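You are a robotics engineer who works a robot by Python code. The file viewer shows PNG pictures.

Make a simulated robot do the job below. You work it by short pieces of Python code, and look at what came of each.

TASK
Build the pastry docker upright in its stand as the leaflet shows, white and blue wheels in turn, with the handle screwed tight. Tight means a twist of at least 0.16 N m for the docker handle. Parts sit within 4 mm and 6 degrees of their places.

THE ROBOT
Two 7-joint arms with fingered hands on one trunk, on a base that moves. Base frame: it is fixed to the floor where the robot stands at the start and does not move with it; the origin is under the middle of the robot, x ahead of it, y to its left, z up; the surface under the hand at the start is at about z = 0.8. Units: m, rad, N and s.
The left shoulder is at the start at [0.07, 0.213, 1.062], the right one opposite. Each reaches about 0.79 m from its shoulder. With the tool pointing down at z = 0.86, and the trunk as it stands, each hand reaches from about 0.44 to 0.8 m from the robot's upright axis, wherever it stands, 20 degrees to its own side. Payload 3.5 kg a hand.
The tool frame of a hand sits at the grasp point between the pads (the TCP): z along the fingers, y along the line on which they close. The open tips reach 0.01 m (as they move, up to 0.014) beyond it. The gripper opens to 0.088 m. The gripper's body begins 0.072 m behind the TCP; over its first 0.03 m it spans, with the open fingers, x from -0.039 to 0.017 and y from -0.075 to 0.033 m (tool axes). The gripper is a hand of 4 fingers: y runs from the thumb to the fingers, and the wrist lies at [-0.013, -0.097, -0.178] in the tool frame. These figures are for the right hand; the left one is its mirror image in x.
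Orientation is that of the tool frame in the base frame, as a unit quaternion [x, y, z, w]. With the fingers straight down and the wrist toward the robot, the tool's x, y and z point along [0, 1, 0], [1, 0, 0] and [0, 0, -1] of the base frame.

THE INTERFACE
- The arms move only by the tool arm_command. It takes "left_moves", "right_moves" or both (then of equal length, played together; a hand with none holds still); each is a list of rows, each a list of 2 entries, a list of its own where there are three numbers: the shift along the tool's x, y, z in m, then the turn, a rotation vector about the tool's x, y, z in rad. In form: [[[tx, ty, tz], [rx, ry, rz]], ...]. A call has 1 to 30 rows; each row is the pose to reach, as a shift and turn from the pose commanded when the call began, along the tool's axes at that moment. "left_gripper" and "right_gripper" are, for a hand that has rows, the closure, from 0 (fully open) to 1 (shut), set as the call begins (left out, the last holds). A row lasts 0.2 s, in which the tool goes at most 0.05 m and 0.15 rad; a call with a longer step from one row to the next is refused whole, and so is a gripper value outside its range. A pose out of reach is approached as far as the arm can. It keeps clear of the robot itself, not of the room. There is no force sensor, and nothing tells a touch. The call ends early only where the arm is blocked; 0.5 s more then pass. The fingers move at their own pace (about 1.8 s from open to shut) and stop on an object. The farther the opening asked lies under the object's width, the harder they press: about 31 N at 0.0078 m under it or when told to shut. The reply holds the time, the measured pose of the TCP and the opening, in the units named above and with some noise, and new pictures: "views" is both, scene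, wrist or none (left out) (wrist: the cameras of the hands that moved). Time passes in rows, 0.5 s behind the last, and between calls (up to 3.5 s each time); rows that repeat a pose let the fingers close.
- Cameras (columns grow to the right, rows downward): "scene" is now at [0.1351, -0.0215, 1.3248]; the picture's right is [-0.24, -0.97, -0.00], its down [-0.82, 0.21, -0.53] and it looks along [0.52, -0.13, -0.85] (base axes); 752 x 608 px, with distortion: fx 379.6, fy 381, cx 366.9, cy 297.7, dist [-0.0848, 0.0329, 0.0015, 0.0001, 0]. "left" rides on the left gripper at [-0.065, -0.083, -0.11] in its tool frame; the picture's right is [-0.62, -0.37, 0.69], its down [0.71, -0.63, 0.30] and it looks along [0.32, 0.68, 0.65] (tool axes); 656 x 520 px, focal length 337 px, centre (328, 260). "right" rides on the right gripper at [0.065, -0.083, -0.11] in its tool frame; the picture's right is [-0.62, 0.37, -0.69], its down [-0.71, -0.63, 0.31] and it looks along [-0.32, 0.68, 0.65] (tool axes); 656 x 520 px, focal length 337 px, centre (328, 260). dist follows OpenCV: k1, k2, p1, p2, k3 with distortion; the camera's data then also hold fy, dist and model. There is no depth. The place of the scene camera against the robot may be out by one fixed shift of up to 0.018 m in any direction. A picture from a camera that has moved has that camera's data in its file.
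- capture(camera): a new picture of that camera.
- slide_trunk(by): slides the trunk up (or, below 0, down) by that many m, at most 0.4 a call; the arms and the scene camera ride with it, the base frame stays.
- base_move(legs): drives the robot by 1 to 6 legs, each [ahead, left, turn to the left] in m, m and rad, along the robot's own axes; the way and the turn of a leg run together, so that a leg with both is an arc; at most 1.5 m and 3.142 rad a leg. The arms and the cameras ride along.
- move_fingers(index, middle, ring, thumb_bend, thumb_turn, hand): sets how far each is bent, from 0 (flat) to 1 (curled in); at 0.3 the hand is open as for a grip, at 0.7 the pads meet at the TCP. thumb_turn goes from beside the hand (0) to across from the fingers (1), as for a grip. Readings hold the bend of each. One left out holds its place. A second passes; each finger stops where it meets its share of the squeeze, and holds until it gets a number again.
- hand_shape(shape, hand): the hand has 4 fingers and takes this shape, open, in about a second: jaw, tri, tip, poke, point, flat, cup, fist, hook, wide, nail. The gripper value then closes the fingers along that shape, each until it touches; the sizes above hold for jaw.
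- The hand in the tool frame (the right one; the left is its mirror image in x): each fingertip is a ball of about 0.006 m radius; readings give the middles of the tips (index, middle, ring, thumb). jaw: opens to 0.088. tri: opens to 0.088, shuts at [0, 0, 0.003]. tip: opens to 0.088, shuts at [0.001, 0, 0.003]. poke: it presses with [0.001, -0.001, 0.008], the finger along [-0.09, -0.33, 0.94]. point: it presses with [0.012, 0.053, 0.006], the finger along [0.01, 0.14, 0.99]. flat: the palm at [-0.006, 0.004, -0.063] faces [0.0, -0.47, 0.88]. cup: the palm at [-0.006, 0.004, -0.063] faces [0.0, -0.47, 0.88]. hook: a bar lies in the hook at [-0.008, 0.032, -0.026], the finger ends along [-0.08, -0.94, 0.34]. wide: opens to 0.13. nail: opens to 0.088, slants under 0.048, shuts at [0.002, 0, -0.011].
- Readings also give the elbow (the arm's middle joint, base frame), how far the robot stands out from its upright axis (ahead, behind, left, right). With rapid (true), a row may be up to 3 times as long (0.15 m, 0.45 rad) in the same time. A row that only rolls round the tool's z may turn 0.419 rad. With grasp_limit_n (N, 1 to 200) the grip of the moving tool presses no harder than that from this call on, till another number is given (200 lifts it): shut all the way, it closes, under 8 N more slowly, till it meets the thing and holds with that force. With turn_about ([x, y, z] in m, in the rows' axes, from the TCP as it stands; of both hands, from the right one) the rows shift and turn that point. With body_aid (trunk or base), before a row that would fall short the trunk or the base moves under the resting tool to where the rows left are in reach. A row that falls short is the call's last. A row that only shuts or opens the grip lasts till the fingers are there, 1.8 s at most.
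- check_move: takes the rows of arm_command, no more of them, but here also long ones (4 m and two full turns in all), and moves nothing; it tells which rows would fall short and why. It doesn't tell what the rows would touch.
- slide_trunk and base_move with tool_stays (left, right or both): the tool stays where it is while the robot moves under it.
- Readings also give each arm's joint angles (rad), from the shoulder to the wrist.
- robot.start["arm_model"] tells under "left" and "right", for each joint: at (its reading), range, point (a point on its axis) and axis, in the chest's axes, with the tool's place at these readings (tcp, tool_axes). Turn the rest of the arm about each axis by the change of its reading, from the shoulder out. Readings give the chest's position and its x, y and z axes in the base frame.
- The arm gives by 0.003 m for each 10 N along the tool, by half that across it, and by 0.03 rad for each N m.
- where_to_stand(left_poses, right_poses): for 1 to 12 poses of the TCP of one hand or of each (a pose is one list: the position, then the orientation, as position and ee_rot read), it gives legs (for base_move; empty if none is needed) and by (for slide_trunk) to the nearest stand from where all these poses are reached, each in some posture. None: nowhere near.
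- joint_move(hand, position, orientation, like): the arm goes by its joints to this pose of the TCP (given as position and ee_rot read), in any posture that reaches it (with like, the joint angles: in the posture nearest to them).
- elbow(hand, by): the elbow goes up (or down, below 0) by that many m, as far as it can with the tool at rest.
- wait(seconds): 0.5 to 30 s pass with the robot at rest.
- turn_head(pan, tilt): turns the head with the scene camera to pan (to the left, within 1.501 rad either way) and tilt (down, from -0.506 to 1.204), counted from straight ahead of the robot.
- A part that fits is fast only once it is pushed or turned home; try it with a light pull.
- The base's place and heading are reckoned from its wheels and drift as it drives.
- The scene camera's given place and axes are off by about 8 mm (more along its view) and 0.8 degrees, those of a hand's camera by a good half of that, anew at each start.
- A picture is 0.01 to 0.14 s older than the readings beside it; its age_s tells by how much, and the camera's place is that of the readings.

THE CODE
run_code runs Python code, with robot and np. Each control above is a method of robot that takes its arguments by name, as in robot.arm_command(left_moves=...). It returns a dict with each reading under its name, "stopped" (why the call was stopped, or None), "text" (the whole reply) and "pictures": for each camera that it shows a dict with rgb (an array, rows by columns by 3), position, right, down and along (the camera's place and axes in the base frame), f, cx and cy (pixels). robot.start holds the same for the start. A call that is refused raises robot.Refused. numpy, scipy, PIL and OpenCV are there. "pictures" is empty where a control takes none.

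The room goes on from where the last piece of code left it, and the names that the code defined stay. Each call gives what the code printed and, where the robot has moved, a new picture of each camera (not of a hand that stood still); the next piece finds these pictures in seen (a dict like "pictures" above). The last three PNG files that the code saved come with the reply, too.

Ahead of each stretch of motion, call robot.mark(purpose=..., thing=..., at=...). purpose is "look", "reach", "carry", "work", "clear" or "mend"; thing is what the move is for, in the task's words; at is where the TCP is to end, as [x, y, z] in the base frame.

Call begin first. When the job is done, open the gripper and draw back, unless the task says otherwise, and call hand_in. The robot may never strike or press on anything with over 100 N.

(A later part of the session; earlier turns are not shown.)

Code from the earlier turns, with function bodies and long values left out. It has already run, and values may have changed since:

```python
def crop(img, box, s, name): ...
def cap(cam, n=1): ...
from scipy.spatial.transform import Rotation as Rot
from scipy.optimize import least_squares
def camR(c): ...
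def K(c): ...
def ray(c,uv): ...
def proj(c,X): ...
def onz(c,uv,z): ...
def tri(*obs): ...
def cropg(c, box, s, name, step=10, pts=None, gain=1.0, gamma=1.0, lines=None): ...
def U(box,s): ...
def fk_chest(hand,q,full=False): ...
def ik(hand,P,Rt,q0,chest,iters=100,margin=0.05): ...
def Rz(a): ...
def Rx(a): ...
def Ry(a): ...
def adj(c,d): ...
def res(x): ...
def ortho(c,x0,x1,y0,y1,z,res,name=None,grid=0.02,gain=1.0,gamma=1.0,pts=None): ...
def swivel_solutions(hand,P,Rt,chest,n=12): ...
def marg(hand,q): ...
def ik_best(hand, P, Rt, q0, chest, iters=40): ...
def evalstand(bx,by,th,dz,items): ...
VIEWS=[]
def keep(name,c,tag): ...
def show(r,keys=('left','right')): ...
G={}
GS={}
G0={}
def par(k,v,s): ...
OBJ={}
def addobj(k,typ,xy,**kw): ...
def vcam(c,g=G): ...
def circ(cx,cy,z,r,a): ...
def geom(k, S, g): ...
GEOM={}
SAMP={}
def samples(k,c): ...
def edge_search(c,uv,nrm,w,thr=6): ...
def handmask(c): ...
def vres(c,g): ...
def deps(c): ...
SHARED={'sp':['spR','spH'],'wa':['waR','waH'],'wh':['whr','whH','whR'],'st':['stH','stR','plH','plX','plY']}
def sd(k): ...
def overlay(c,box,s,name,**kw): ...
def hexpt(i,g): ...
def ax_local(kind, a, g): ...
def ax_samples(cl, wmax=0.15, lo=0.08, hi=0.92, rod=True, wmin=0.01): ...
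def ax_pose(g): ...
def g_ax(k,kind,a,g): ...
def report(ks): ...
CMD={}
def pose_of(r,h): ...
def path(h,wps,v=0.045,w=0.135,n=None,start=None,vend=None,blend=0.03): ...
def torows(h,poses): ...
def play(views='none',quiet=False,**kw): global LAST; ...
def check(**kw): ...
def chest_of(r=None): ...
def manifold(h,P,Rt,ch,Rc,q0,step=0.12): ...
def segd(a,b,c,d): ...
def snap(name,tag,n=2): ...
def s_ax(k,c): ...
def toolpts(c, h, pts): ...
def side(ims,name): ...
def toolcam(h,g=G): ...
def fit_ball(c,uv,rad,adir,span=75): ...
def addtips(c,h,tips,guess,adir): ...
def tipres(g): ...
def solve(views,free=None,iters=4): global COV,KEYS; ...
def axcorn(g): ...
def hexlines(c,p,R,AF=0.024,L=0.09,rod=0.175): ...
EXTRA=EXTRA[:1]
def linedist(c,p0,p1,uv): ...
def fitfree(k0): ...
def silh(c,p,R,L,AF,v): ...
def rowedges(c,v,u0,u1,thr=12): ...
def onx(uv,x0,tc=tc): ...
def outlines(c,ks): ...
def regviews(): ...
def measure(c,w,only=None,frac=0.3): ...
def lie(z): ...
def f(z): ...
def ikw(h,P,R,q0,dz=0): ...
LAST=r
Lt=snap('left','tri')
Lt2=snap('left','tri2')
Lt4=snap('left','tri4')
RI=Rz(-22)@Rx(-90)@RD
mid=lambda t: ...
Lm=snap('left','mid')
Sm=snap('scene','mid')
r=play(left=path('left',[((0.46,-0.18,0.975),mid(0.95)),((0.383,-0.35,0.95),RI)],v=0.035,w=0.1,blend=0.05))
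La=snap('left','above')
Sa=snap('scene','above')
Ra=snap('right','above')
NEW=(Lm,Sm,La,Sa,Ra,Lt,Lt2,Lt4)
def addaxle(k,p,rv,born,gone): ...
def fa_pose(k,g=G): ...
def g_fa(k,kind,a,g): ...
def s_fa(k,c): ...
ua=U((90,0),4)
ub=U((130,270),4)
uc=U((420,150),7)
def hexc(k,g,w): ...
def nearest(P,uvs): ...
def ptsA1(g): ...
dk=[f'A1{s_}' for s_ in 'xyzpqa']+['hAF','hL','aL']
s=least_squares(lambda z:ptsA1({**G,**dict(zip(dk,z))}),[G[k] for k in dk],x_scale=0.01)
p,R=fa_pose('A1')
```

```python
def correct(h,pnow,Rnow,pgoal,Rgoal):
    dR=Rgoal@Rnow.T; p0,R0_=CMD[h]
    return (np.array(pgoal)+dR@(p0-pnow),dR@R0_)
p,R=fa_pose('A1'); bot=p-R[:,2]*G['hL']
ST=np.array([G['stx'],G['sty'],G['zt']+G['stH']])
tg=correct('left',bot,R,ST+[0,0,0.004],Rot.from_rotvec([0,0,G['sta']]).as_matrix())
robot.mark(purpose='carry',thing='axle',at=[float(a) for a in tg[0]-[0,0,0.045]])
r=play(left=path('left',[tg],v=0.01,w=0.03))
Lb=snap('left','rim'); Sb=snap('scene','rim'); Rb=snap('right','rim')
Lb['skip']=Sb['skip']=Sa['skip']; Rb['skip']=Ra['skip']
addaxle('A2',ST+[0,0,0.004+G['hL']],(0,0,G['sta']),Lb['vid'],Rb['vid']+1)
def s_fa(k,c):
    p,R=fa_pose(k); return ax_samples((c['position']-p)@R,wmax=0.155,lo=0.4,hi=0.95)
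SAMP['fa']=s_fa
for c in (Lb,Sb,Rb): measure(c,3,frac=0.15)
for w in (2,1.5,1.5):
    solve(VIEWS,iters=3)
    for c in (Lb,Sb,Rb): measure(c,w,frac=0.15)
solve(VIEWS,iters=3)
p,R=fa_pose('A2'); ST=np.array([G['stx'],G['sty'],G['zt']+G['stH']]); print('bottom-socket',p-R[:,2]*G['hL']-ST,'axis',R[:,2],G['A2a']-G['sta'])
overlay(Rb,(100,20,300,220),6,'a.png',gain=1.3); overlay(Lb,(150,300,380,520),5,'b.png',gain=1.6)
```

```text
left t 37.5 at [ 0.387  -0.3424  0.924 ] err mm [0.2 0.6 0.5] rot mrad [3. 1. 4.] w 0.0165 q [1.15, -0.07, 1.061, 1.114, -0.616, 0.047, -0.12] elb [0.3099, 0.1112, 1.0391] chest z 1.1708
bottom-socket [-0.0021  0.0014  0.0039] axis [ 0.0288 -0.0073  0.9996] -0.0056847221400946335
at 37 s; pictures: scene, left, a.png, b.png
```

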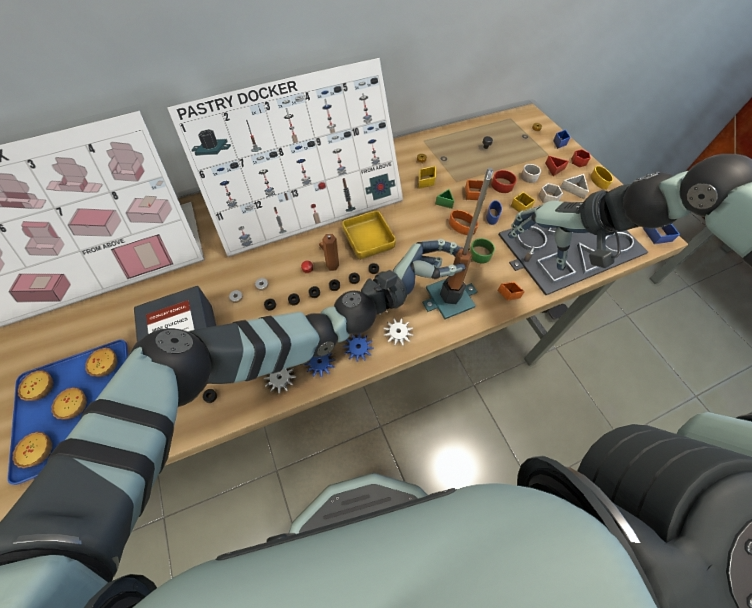

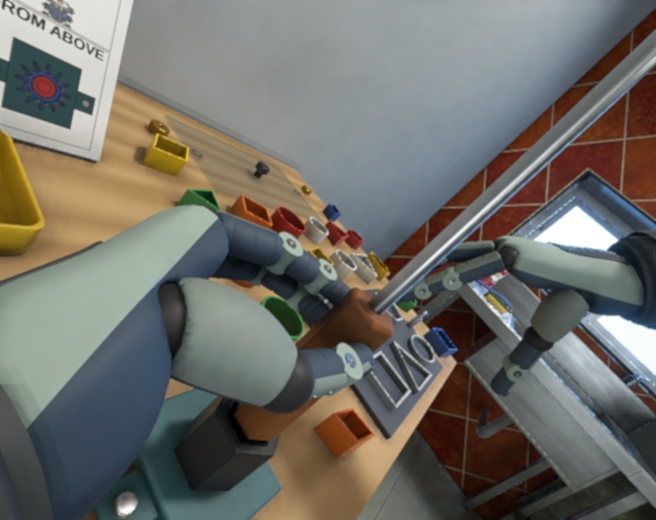

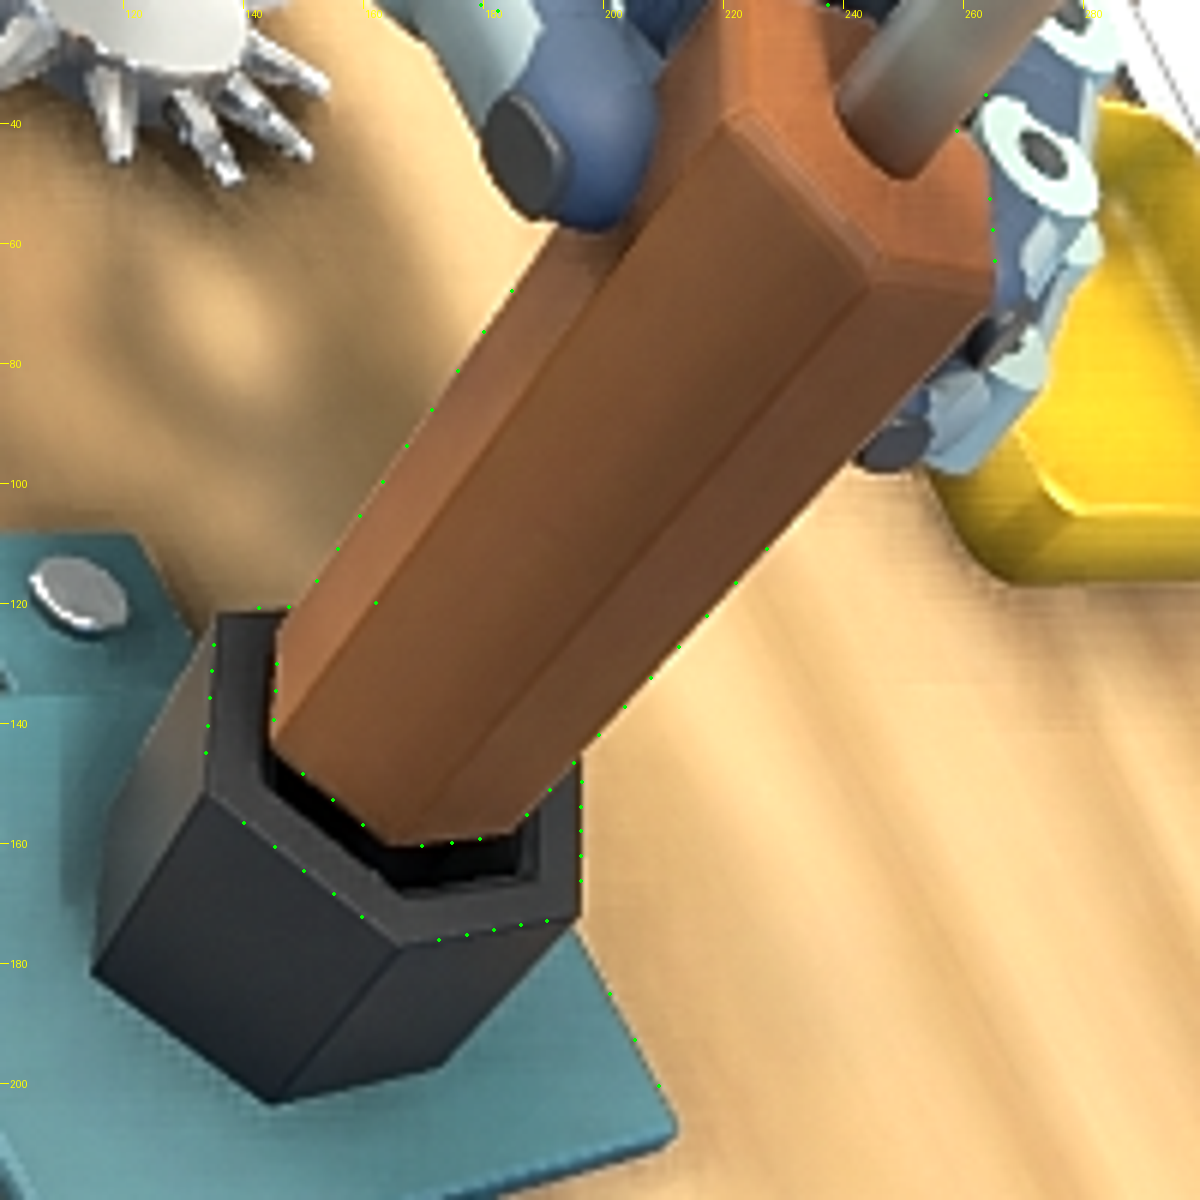

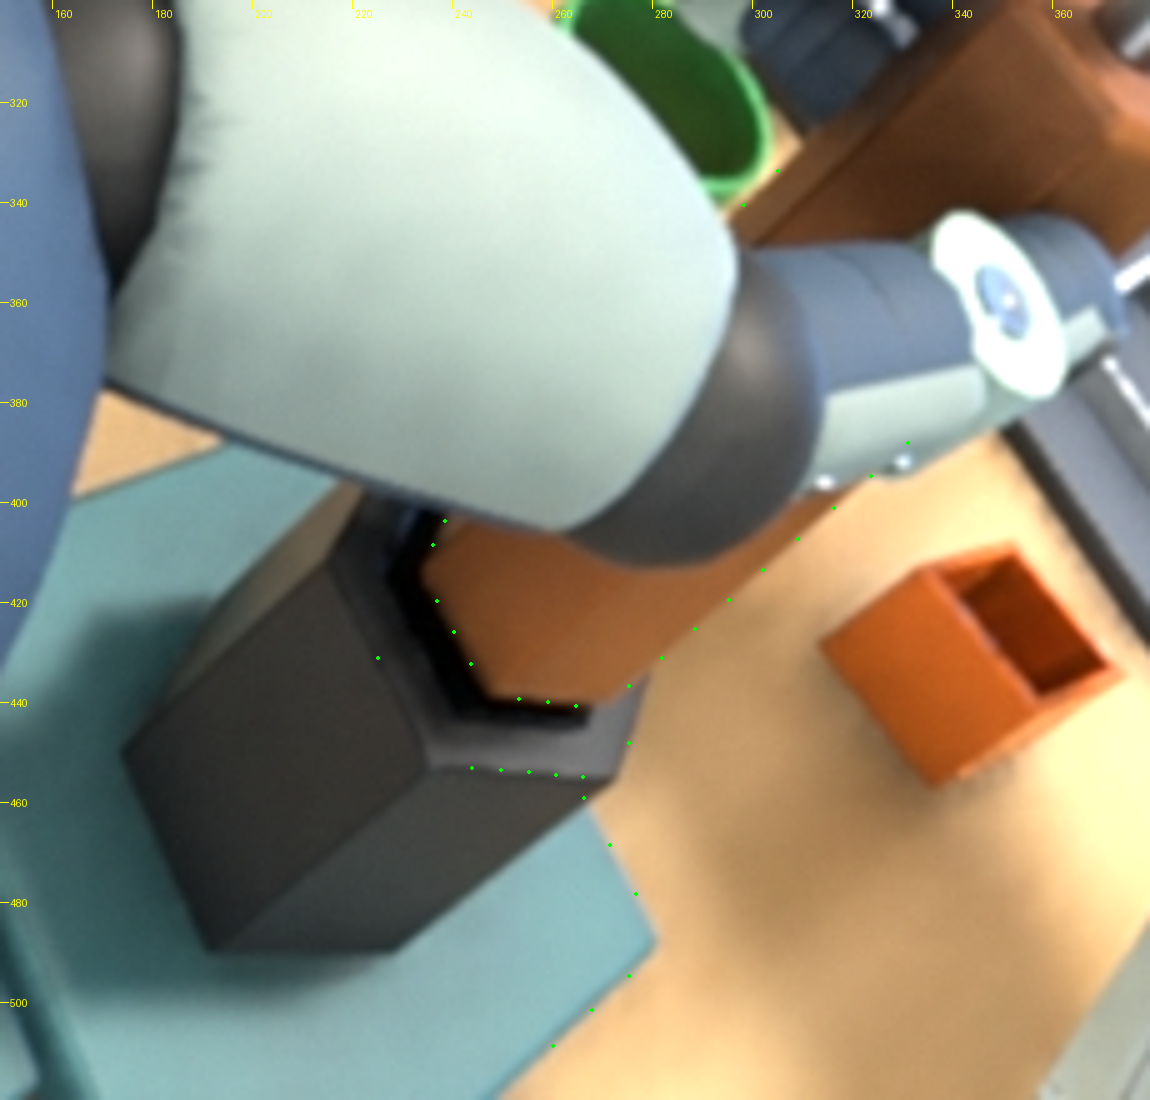

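```python
p0,R0_=CMD['left']
dR=Rot.from_rotvec([-0.006,-0.023,0.004]).as_matrix()
pc=p0+[0,-0.0009,0]; Rc_=dR@R0_
robot.mark(purpose='carry',thing='axle',at=[float(a) for a in pc-[0,0,0.044]])
ps=[(pc,Rc_),(pc-[0,0,0.001],Rc_),(pc-[0,0,0.003],Rc_),(pc-[0,0,0.005],Rc_),(pc-[0,0,0.008],Rc_),(pc-[0,0,0.011],Rc_)]
r=play(left=ps)
Rb2=snap('right','in1'); Rb2['M']=[]
cropg(Rb2,(100,20,300,220),5,'a.png',gain=1.3,step=20)
```

```text
left t 38.9 at [ 0.3893 -0.3429  0.9176] err mm [2.5 1.  5.1] rot mrad [-7. -5.  3.] w 0.0155 q [1.115, -0.098, 1.052, 1.038, -0.651, 0.01, -0.134] elb [0.3029, 0.1032, 1.0305] chest z 1.1712
at 39 s; pictures: scene, left, a.png
```

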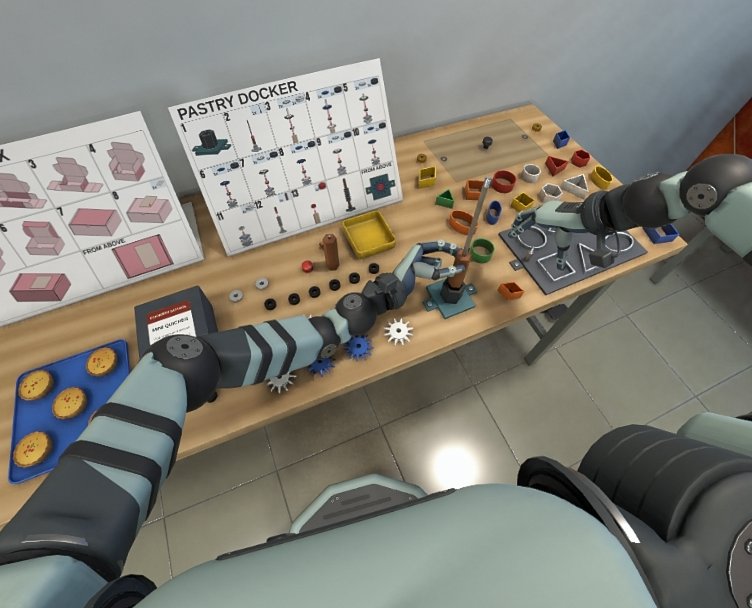

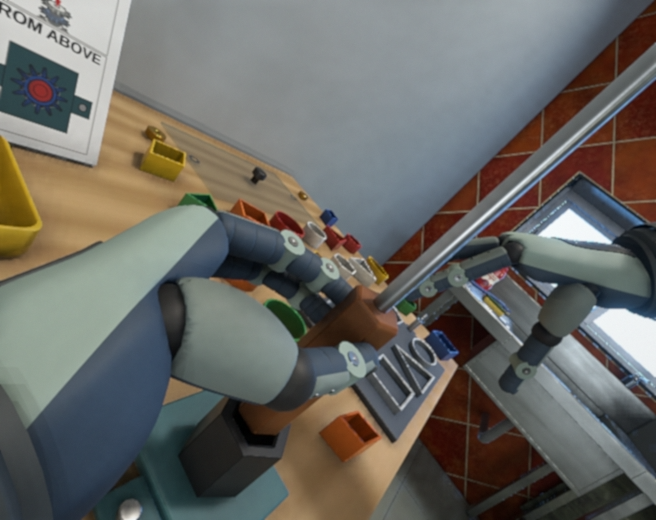

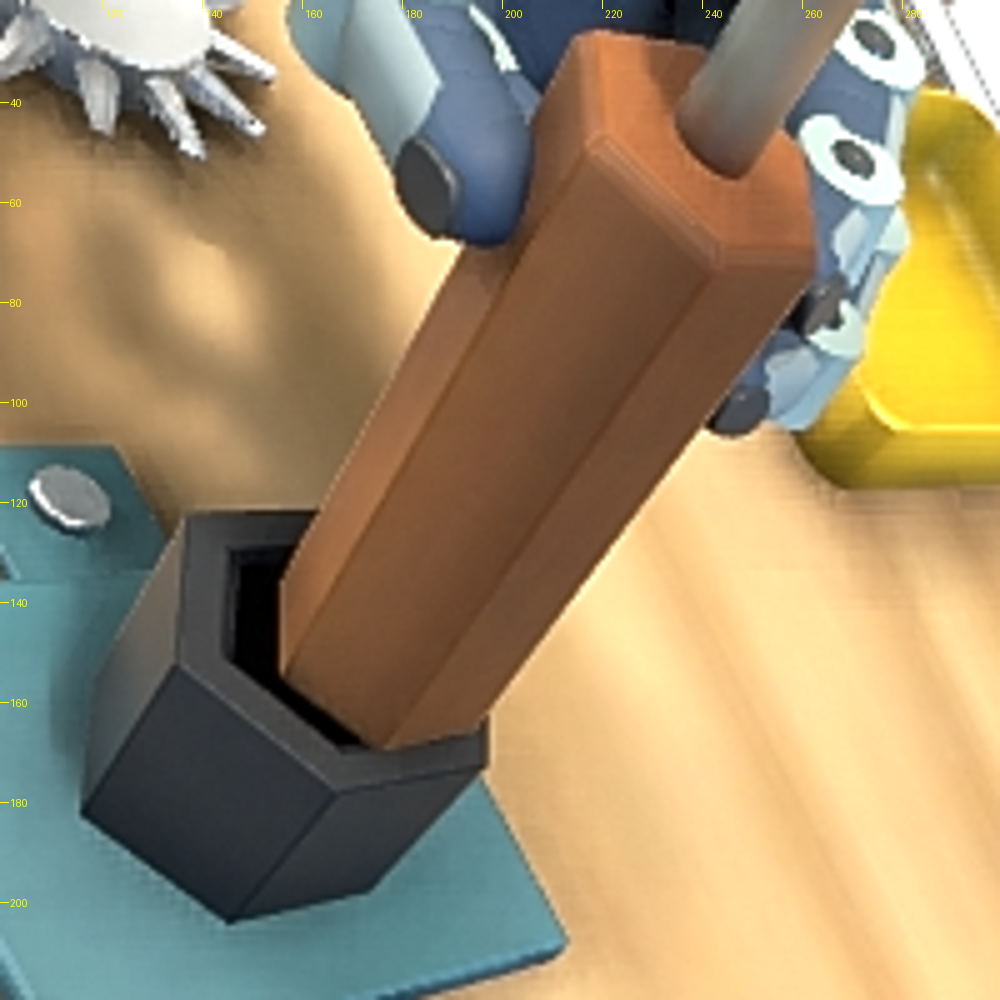

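```python
Lb2=snap('left','in1'); Sb2=snap('scene','in1')
Lb2['skip']=Sb2['skip']=Sa['skip']; Rb2['skip']=Ra['skip']
def fitaxle(k,vs,p,rv,ws=(6,4,2.5,1.5,1.5)):
    addaxle(k,p,rv,min(c['vid'] for c in vs),max(c['vid'] for c in vs)+1)
    own=lambda n: n.startswith(k) or any(n.startswith(f"v{c['vid']}_") for c in vs)
    for w in ws:
        for c in vs: measure(c,w,frac=0.15)
        solve(vs,free=own,iters=3)
    p,R=fa_pose(k); b=p-R[:,2]*G['hL']; ST=np.array([G['stx'],G['sty'],G['zt']+G['stH']])
    print(k,'bottom-socket mm',np.round(1000*(b-ST),1),'axis',R[:,2],'turn',round(G[k+'a']-G['sta'],3)); return b,R
EXTRA_ALL=list(EXTRA)
b3,R3=fitaxle('A3',[Rb2,Lb2,Sb2],ST+[0.0005,-0.001,0.088],(-0.02,-0.04,0))
print(LAST['left_fingertips'])
overlay(Rb2,(100,0,300,220),5,'a.png',gain=1.3); overlay(Lb2,(150,30,656,520),2.4,'b.png',gain=1.6); overlay(Sb2,(420,150,540,320),6,'c.png',gain=1.3)
```

```text
A3 bottom-socket mm [ 2.6 -3.   1. ] axis [-0.0262  0.0425  0.9988] turn 0.045
[[-0.0089, 0.0116, 0.0024], [0.0069, 0.0138, 0.0044], [0.021, -0.0044, -0.0552], [-0.0016, -0.0185, 0.0028]]
at 39 s; pictures: a.png, b.png, c.png
```

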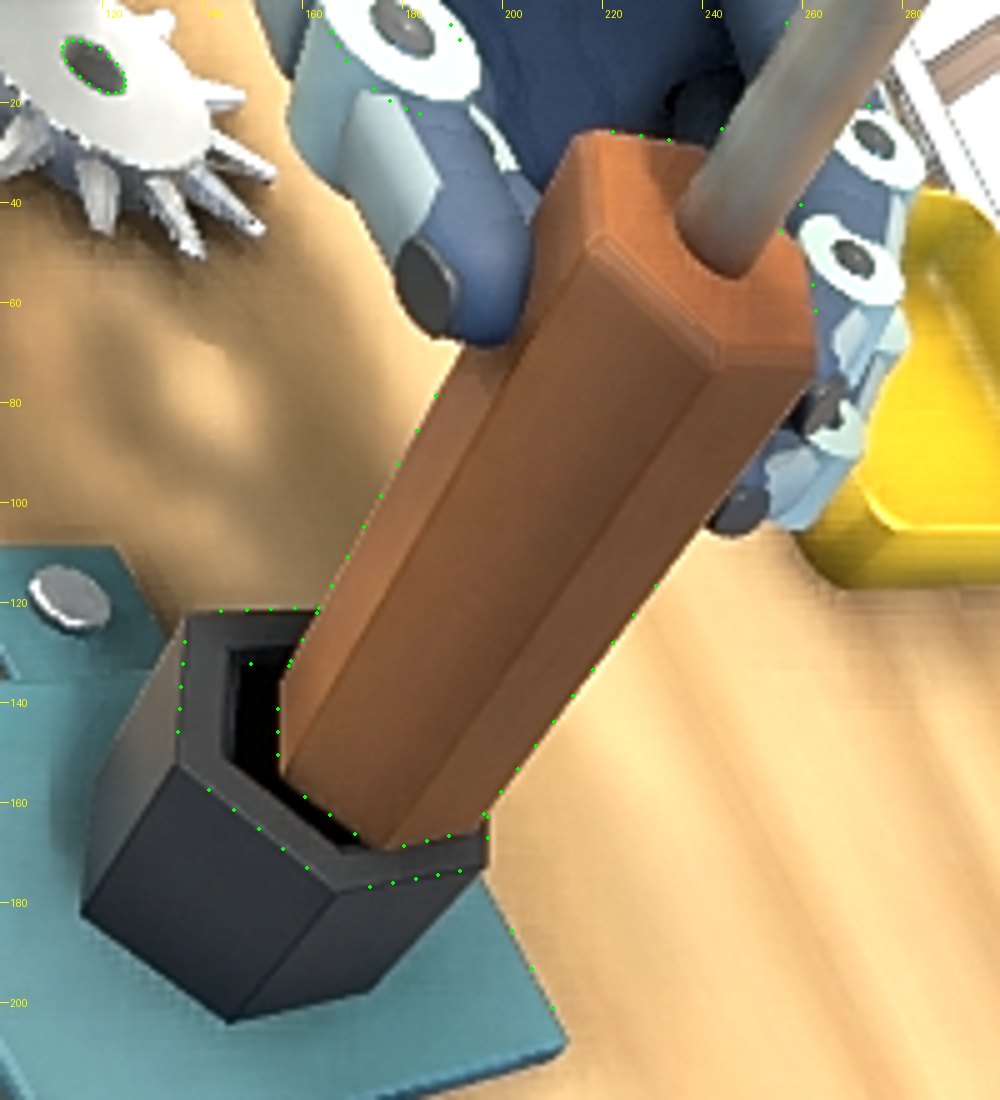

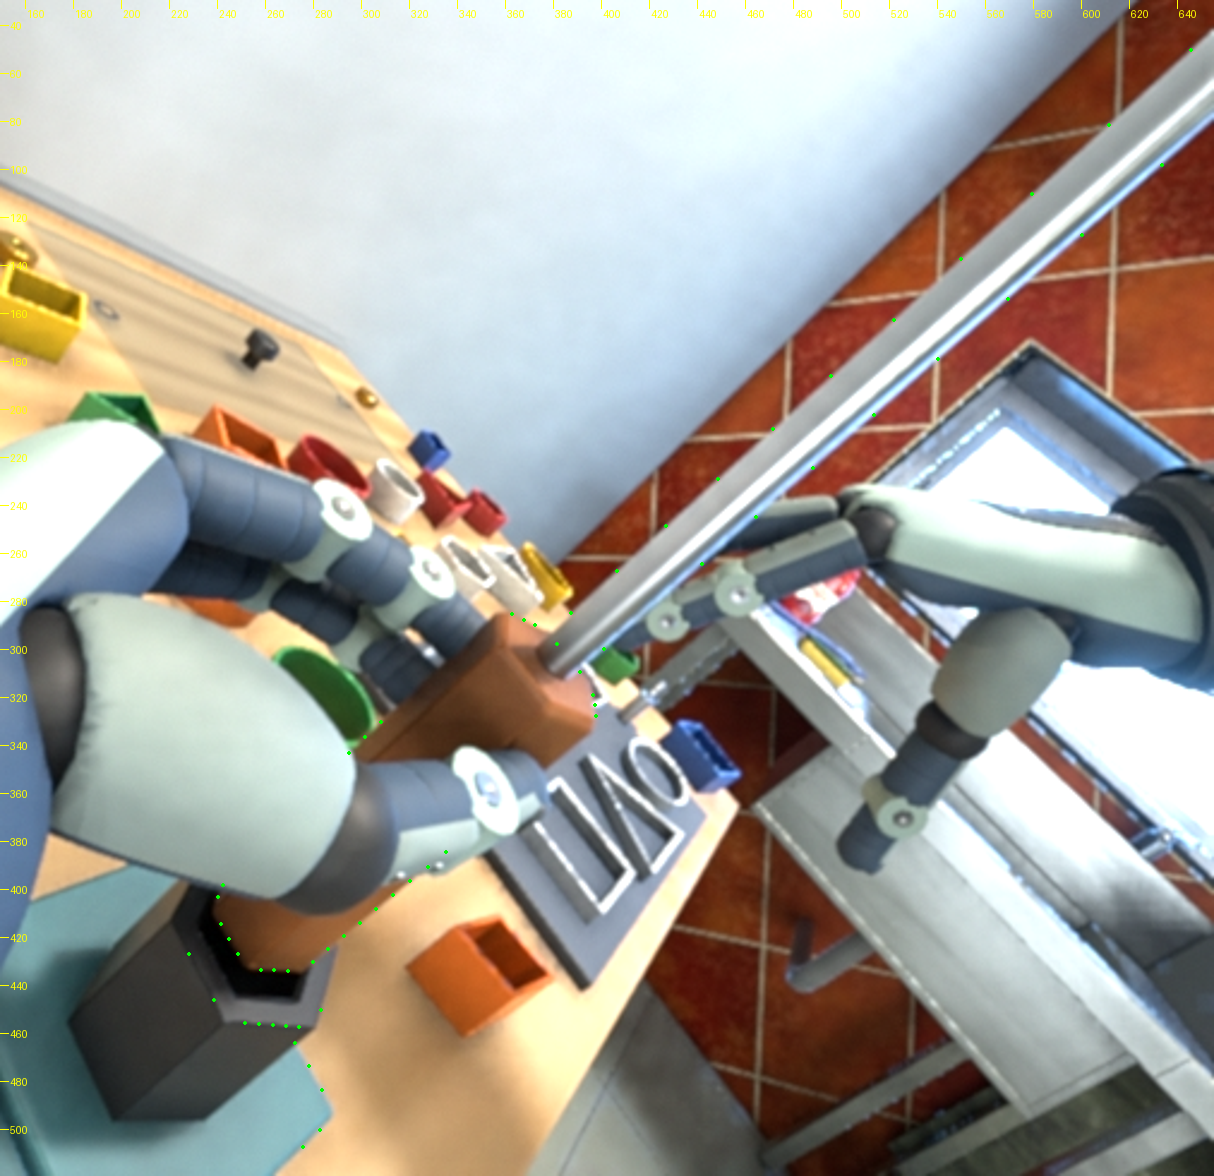

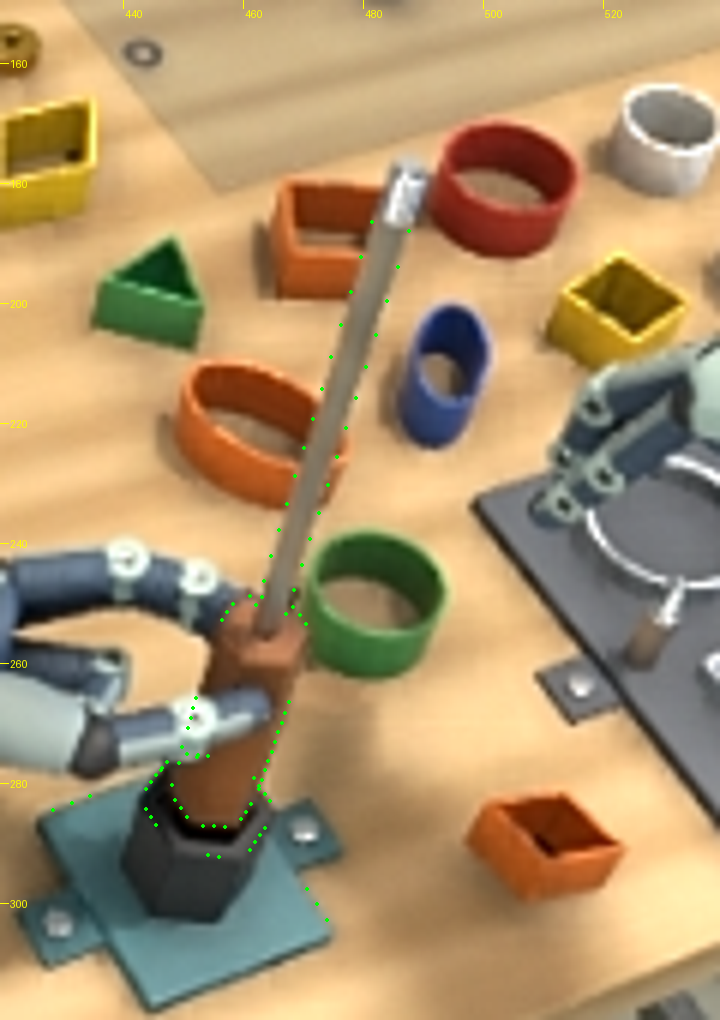

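```python
p0,R0_=CMD['left']
robot.mark(purpose='mend',thing='axle',at=[float(a) for a in p0+[0,0.0027,0.0095]])
r=play(left=[(p0+[0,0,0.005],R0_),(p0+[0,0.001,0.009],R0_),(p0+[0,0.0027,0.0095],R0_)])
def three(tag):
    a,b,c=snap('right',tag),snap('left',tag),snap('scene',tag); a['skip']=Ra['skip']+('s5',); b['skip']=c['skip']=Sa['skip']; return [a,b,c]
vs=three('in2')
b4,R4=fitaxle('A4',vs,ST+[-0.002,0.003,0.089],(-0.03,-0.025,0.03))
print(LAST['left_fingertips'])
side([overlay(vs[0],(100,0,300,220),4,None,gain=1.3),overlay(vs[1],(170,330,330,520),4,None,gain=1.6)],'a.png')
```

```text
left t 39.8 at [ 0.3867 -0.34    0.9228] err mm [-0.1  1.2  0.8] rot mrad [ 2. -1.  1.] w 0.0154 q [1.143, -0.072, 1.049, 1.103, -0.642, 0.042, -0.141] elb [0.3098, 0.1105, 1.0355] chest z 1.1712
A4 bottom-socket mm [2.4 0.2 4.1] axis [-0.0414  0.0432  0.9982] turn 0.045
[[-0.0079, 0.0122, 0.0034], [0.0069, 0.0138, 0.0044], [0.021, -0.0044, -0.0552], [-0.0003, -0.0178, 0.0032]]
at 40 s; pictures: scene, left, a.png
```

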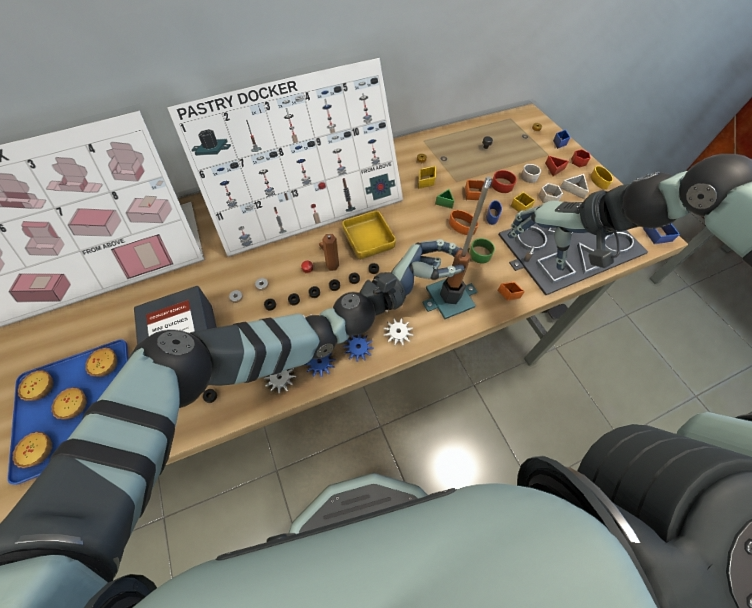

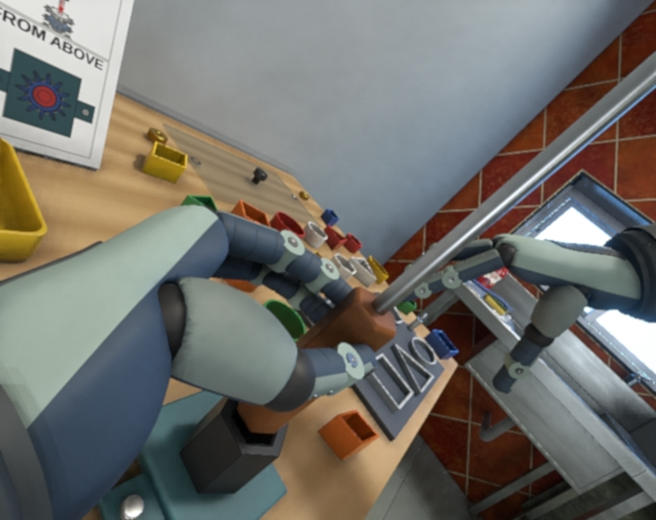

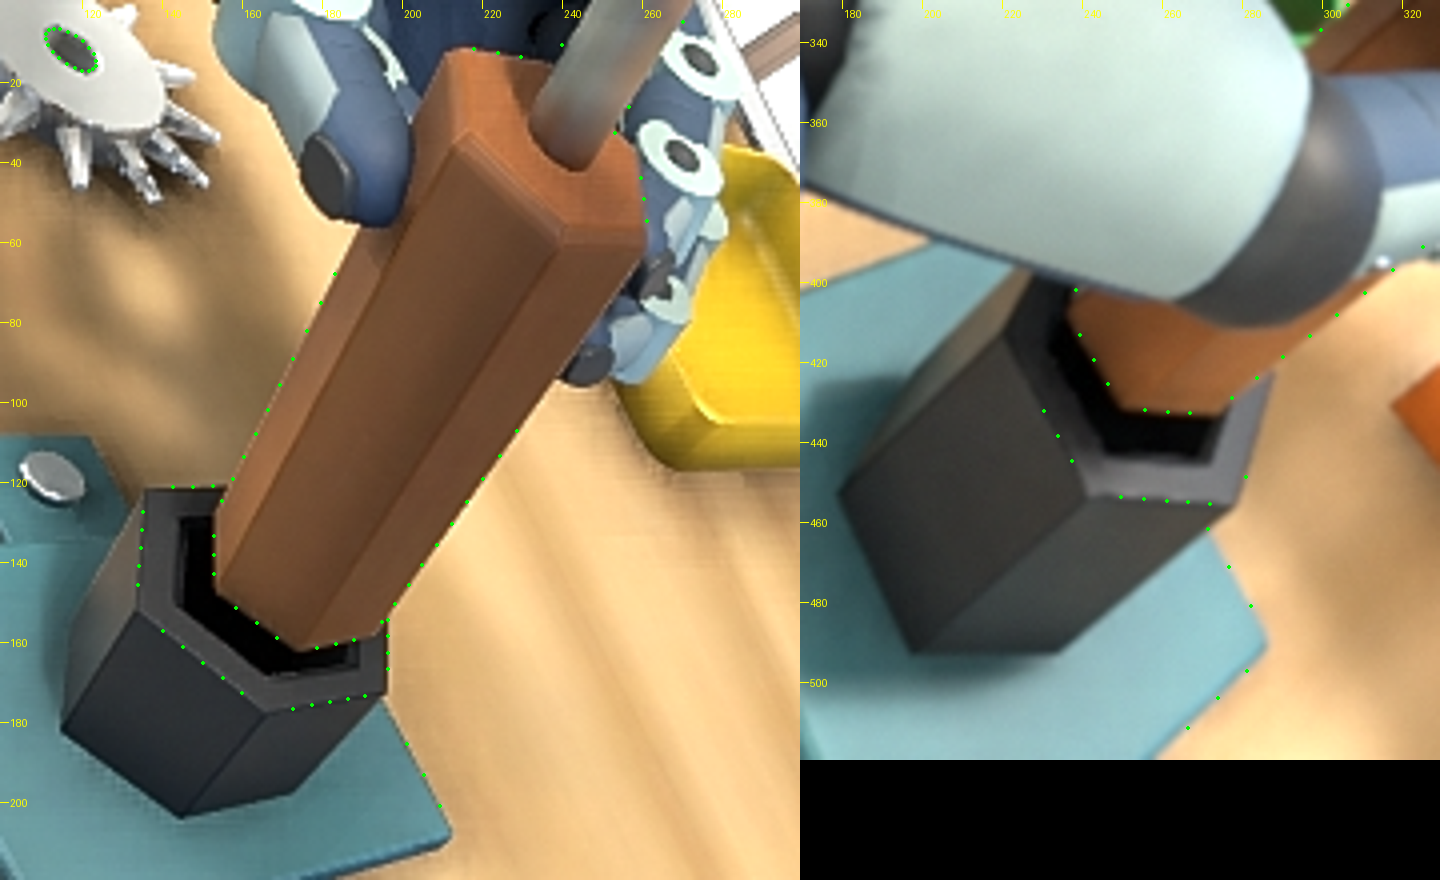

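```python
ST=np.array([G['stx'],G['sty'],G['zt']+G['stH']])
pc,Rc_=correct('left',b4,R4,[ST[0],ST[1],b4[2]],Rot.from_rotvec(-0.04*R4[:,2]).as_matrix()@R4)
robot.mark(purpose='carry',thing='axle',at=[float(a) for a in pc-[0,0,0.044]])
p0,R0_=CMD['left']; w_=R4[:,2]
ps=path('left',[(pc,Rc_)],n=2)+[(pc-[0,0,0.001],Rc_),(pc-[0,0,0.003],Rc_),(pc-[0,0,0.005],Rc_),(pc-[0,0,0.0075],Rc_)]
r=play(left=ps)
vs=three('in3')
b5,R5=fitaxle('A5',vs,ST+w_*0.0877+[0,0,-0.003],(-0.043,-0.041,0.005),ws=(4,2.5,1.5))
side([overlay(vs[0],(100,0,300,220),4,None,gain=1.3),overlay(vs[1],(170,330,330,520),4,None,gain=1.6)],'a.png')
```

```text
left t 41.5 at [ 0.3846 -0.3413  0.9139] err mm [ 0.   0.3 -0.6] rot mrad [4. 1. 6.] w 0.0154 q [1.129, -0.084, 1.04, 1.051, -0.644, -0.024, -0.12] elb [0.3058, 0.1065, 1.0328] chest z 1.1712
A5 bottom-socket mm [ 0.   0.1 -3.2] axis [-0.039   0.0493  0.998 ] turn 0.06
at 41 s; pictures: scene, left, a.png
```

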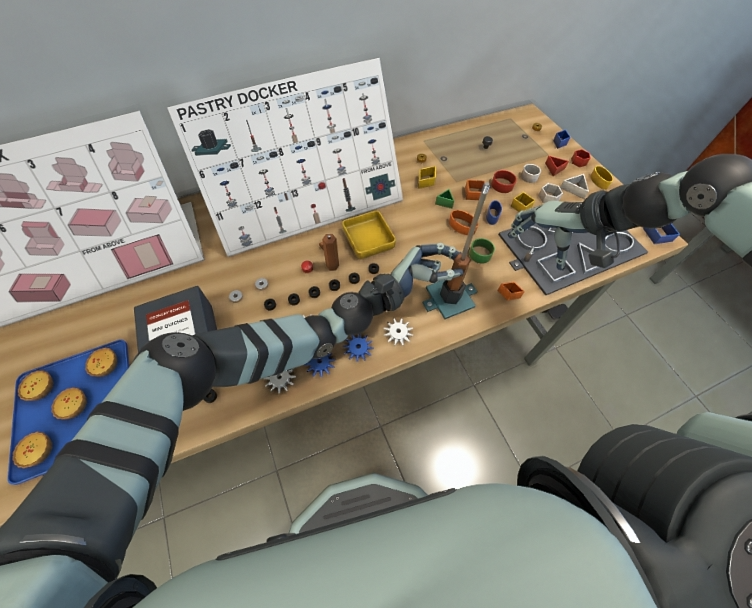

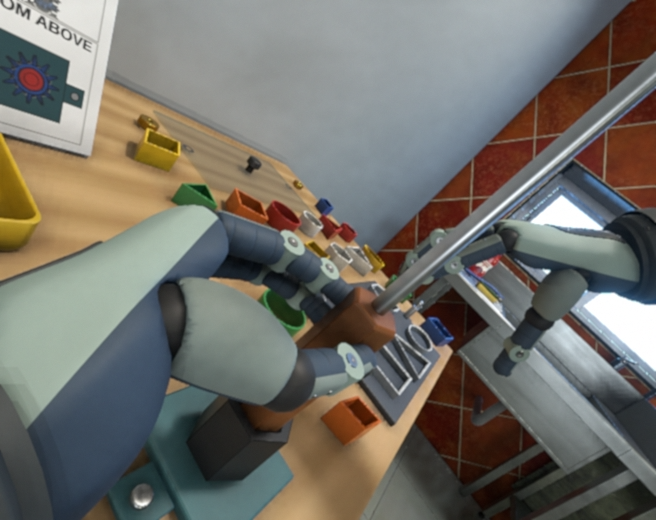

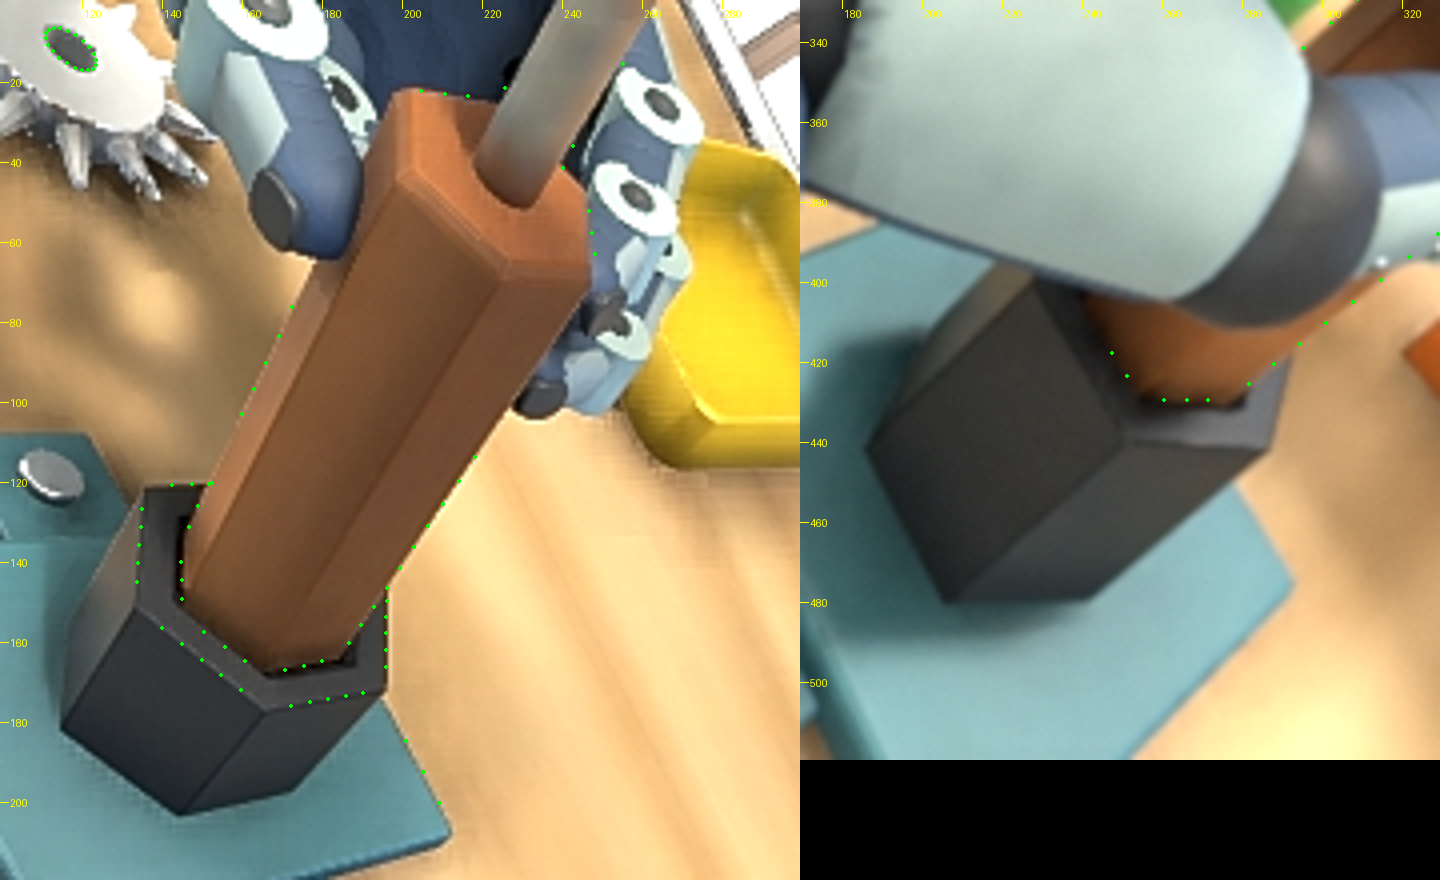

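```python
p0,R0_=CMD['left']
Rs_=Rot.from_rotvec([0.049*0.6,0.039*0.6,0]).as_matrix()@R0_
pc=p0+[0.0027,-0.0033,0]
ps=path('left',[(pc-[0,0,0.004],Rs_),(pc-[0,0,0.022],Rs_)],v=0.004,blend=0.003)
r=play(left=ps)
vs=three('in4')
side([cropg(vs[0],(100,0,300,220),4,None,gain=1.3),cropg(vs[1],(200,280,400,500),3,None,gain=1.6)],'a.png')
print(r['left_fingertips'])
```

```text
left t 43.3 at [ 0.3873 -0.3444  0.8924] err mm [ 0.   0.5 -0.1] rot mrad [1. 5. 1.] w 0.0154 q [1.086, -0.117, 1.037, 0.955, -0.623, -0.066, -0.089] elb [0.2958, 0.0984, 1.0214] chest z 1.1712
[[-0.0079, 0.0122, 0.0034], [0.0069, 0.0138, 0.0044], [0.021, -0.0044, -0.0552], [-0.0014, -0.0176, 0.0032]]
at 43 s; pictures: scene, left, a.png
```

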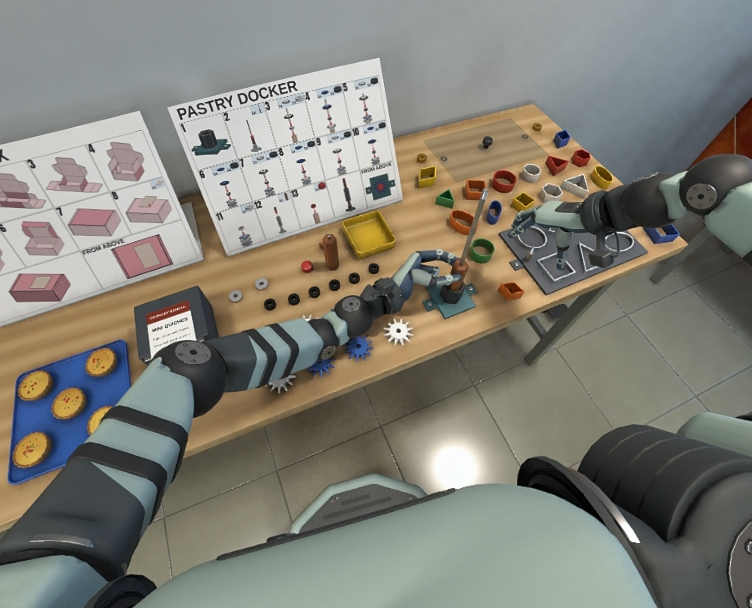

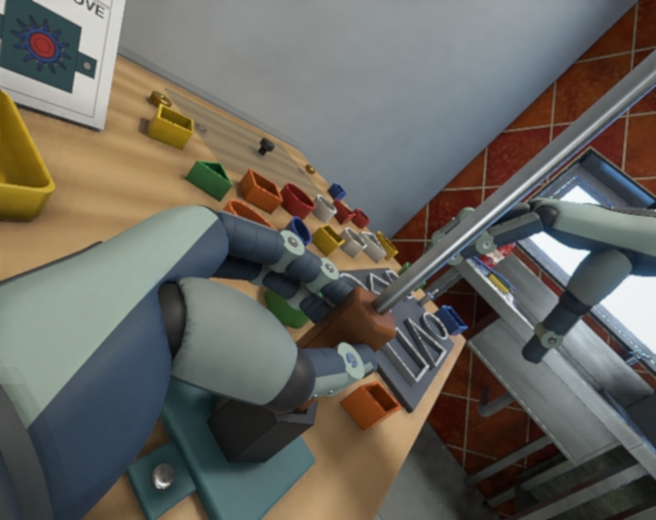

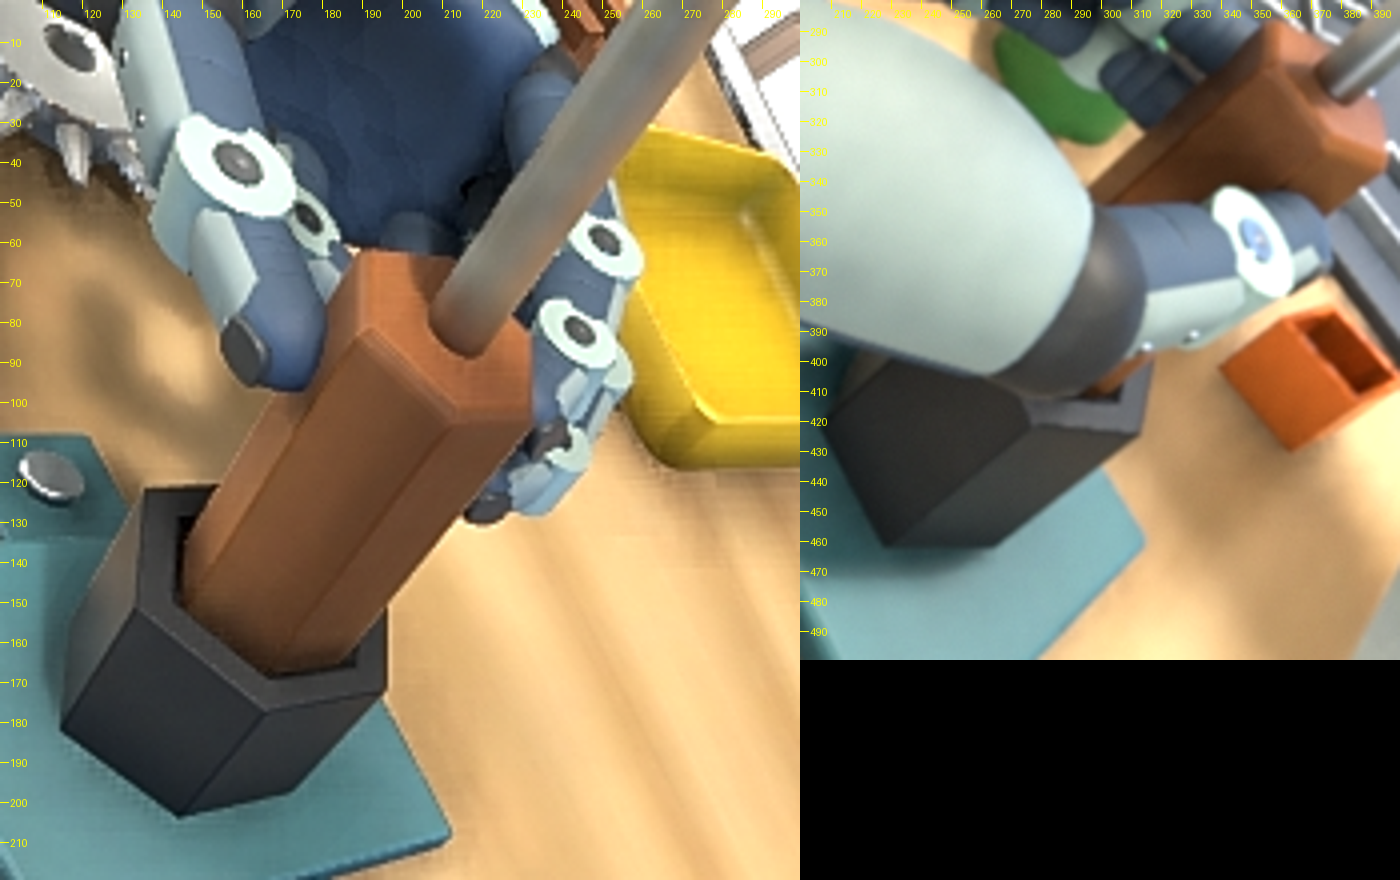

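```python
p0,R0_=CMD['left']
ps=path('left',[(p0+[0.0003,-0.0003,-0.0185],R0_)],v=0.005)
r=play(left=ps)
vs=three('in5')
def s_fa(k,c):
    p,R=fa_pose(k); S=ax_samples((c['position']-p)@R,wmax=0.155,lo=0.1,hi=0.45); return S
SAMP['fa']=s_fa
b6,R6=fitaxle('A6',vs,ST+[0,0,0.0877-0.042],(-0.01,-0.01,0.0),ws=(5,4,2.5,1.5))
side([overlay(vs[0],(100,0,340,220),4,None,gain=1.3),overlay(vs[2],(420,170,520,320),5,None,gain=1.3)],'a.png')
print(r['left_fingertips'])
```

```text
left t 44.9 at [ 0.3886 -0.3446  0.8785] err mm [1.  0.6 4.5] rot mrad [-6.  3.  0.] w 0.0152 q [1.028, -0.154, 1.037, 0.846, -0.641, -0.126, -0.082] elb [0.2835, 0.0916, 1.0068] chest z 1.1704
A6 bottom-socket mm [  1.   -0.2 -40.1] axis [-0.002   0.0048  1.    ] turn -0.017
[[-0.0089, 0.0119, 0.0039], [0.0069, 0.0138, 0.0044], [0.021, -0.0044, -0.0552], [-0.0018, -0.0181, 0.0033]]
at 45 s; pictures: scene, left, a.png
```

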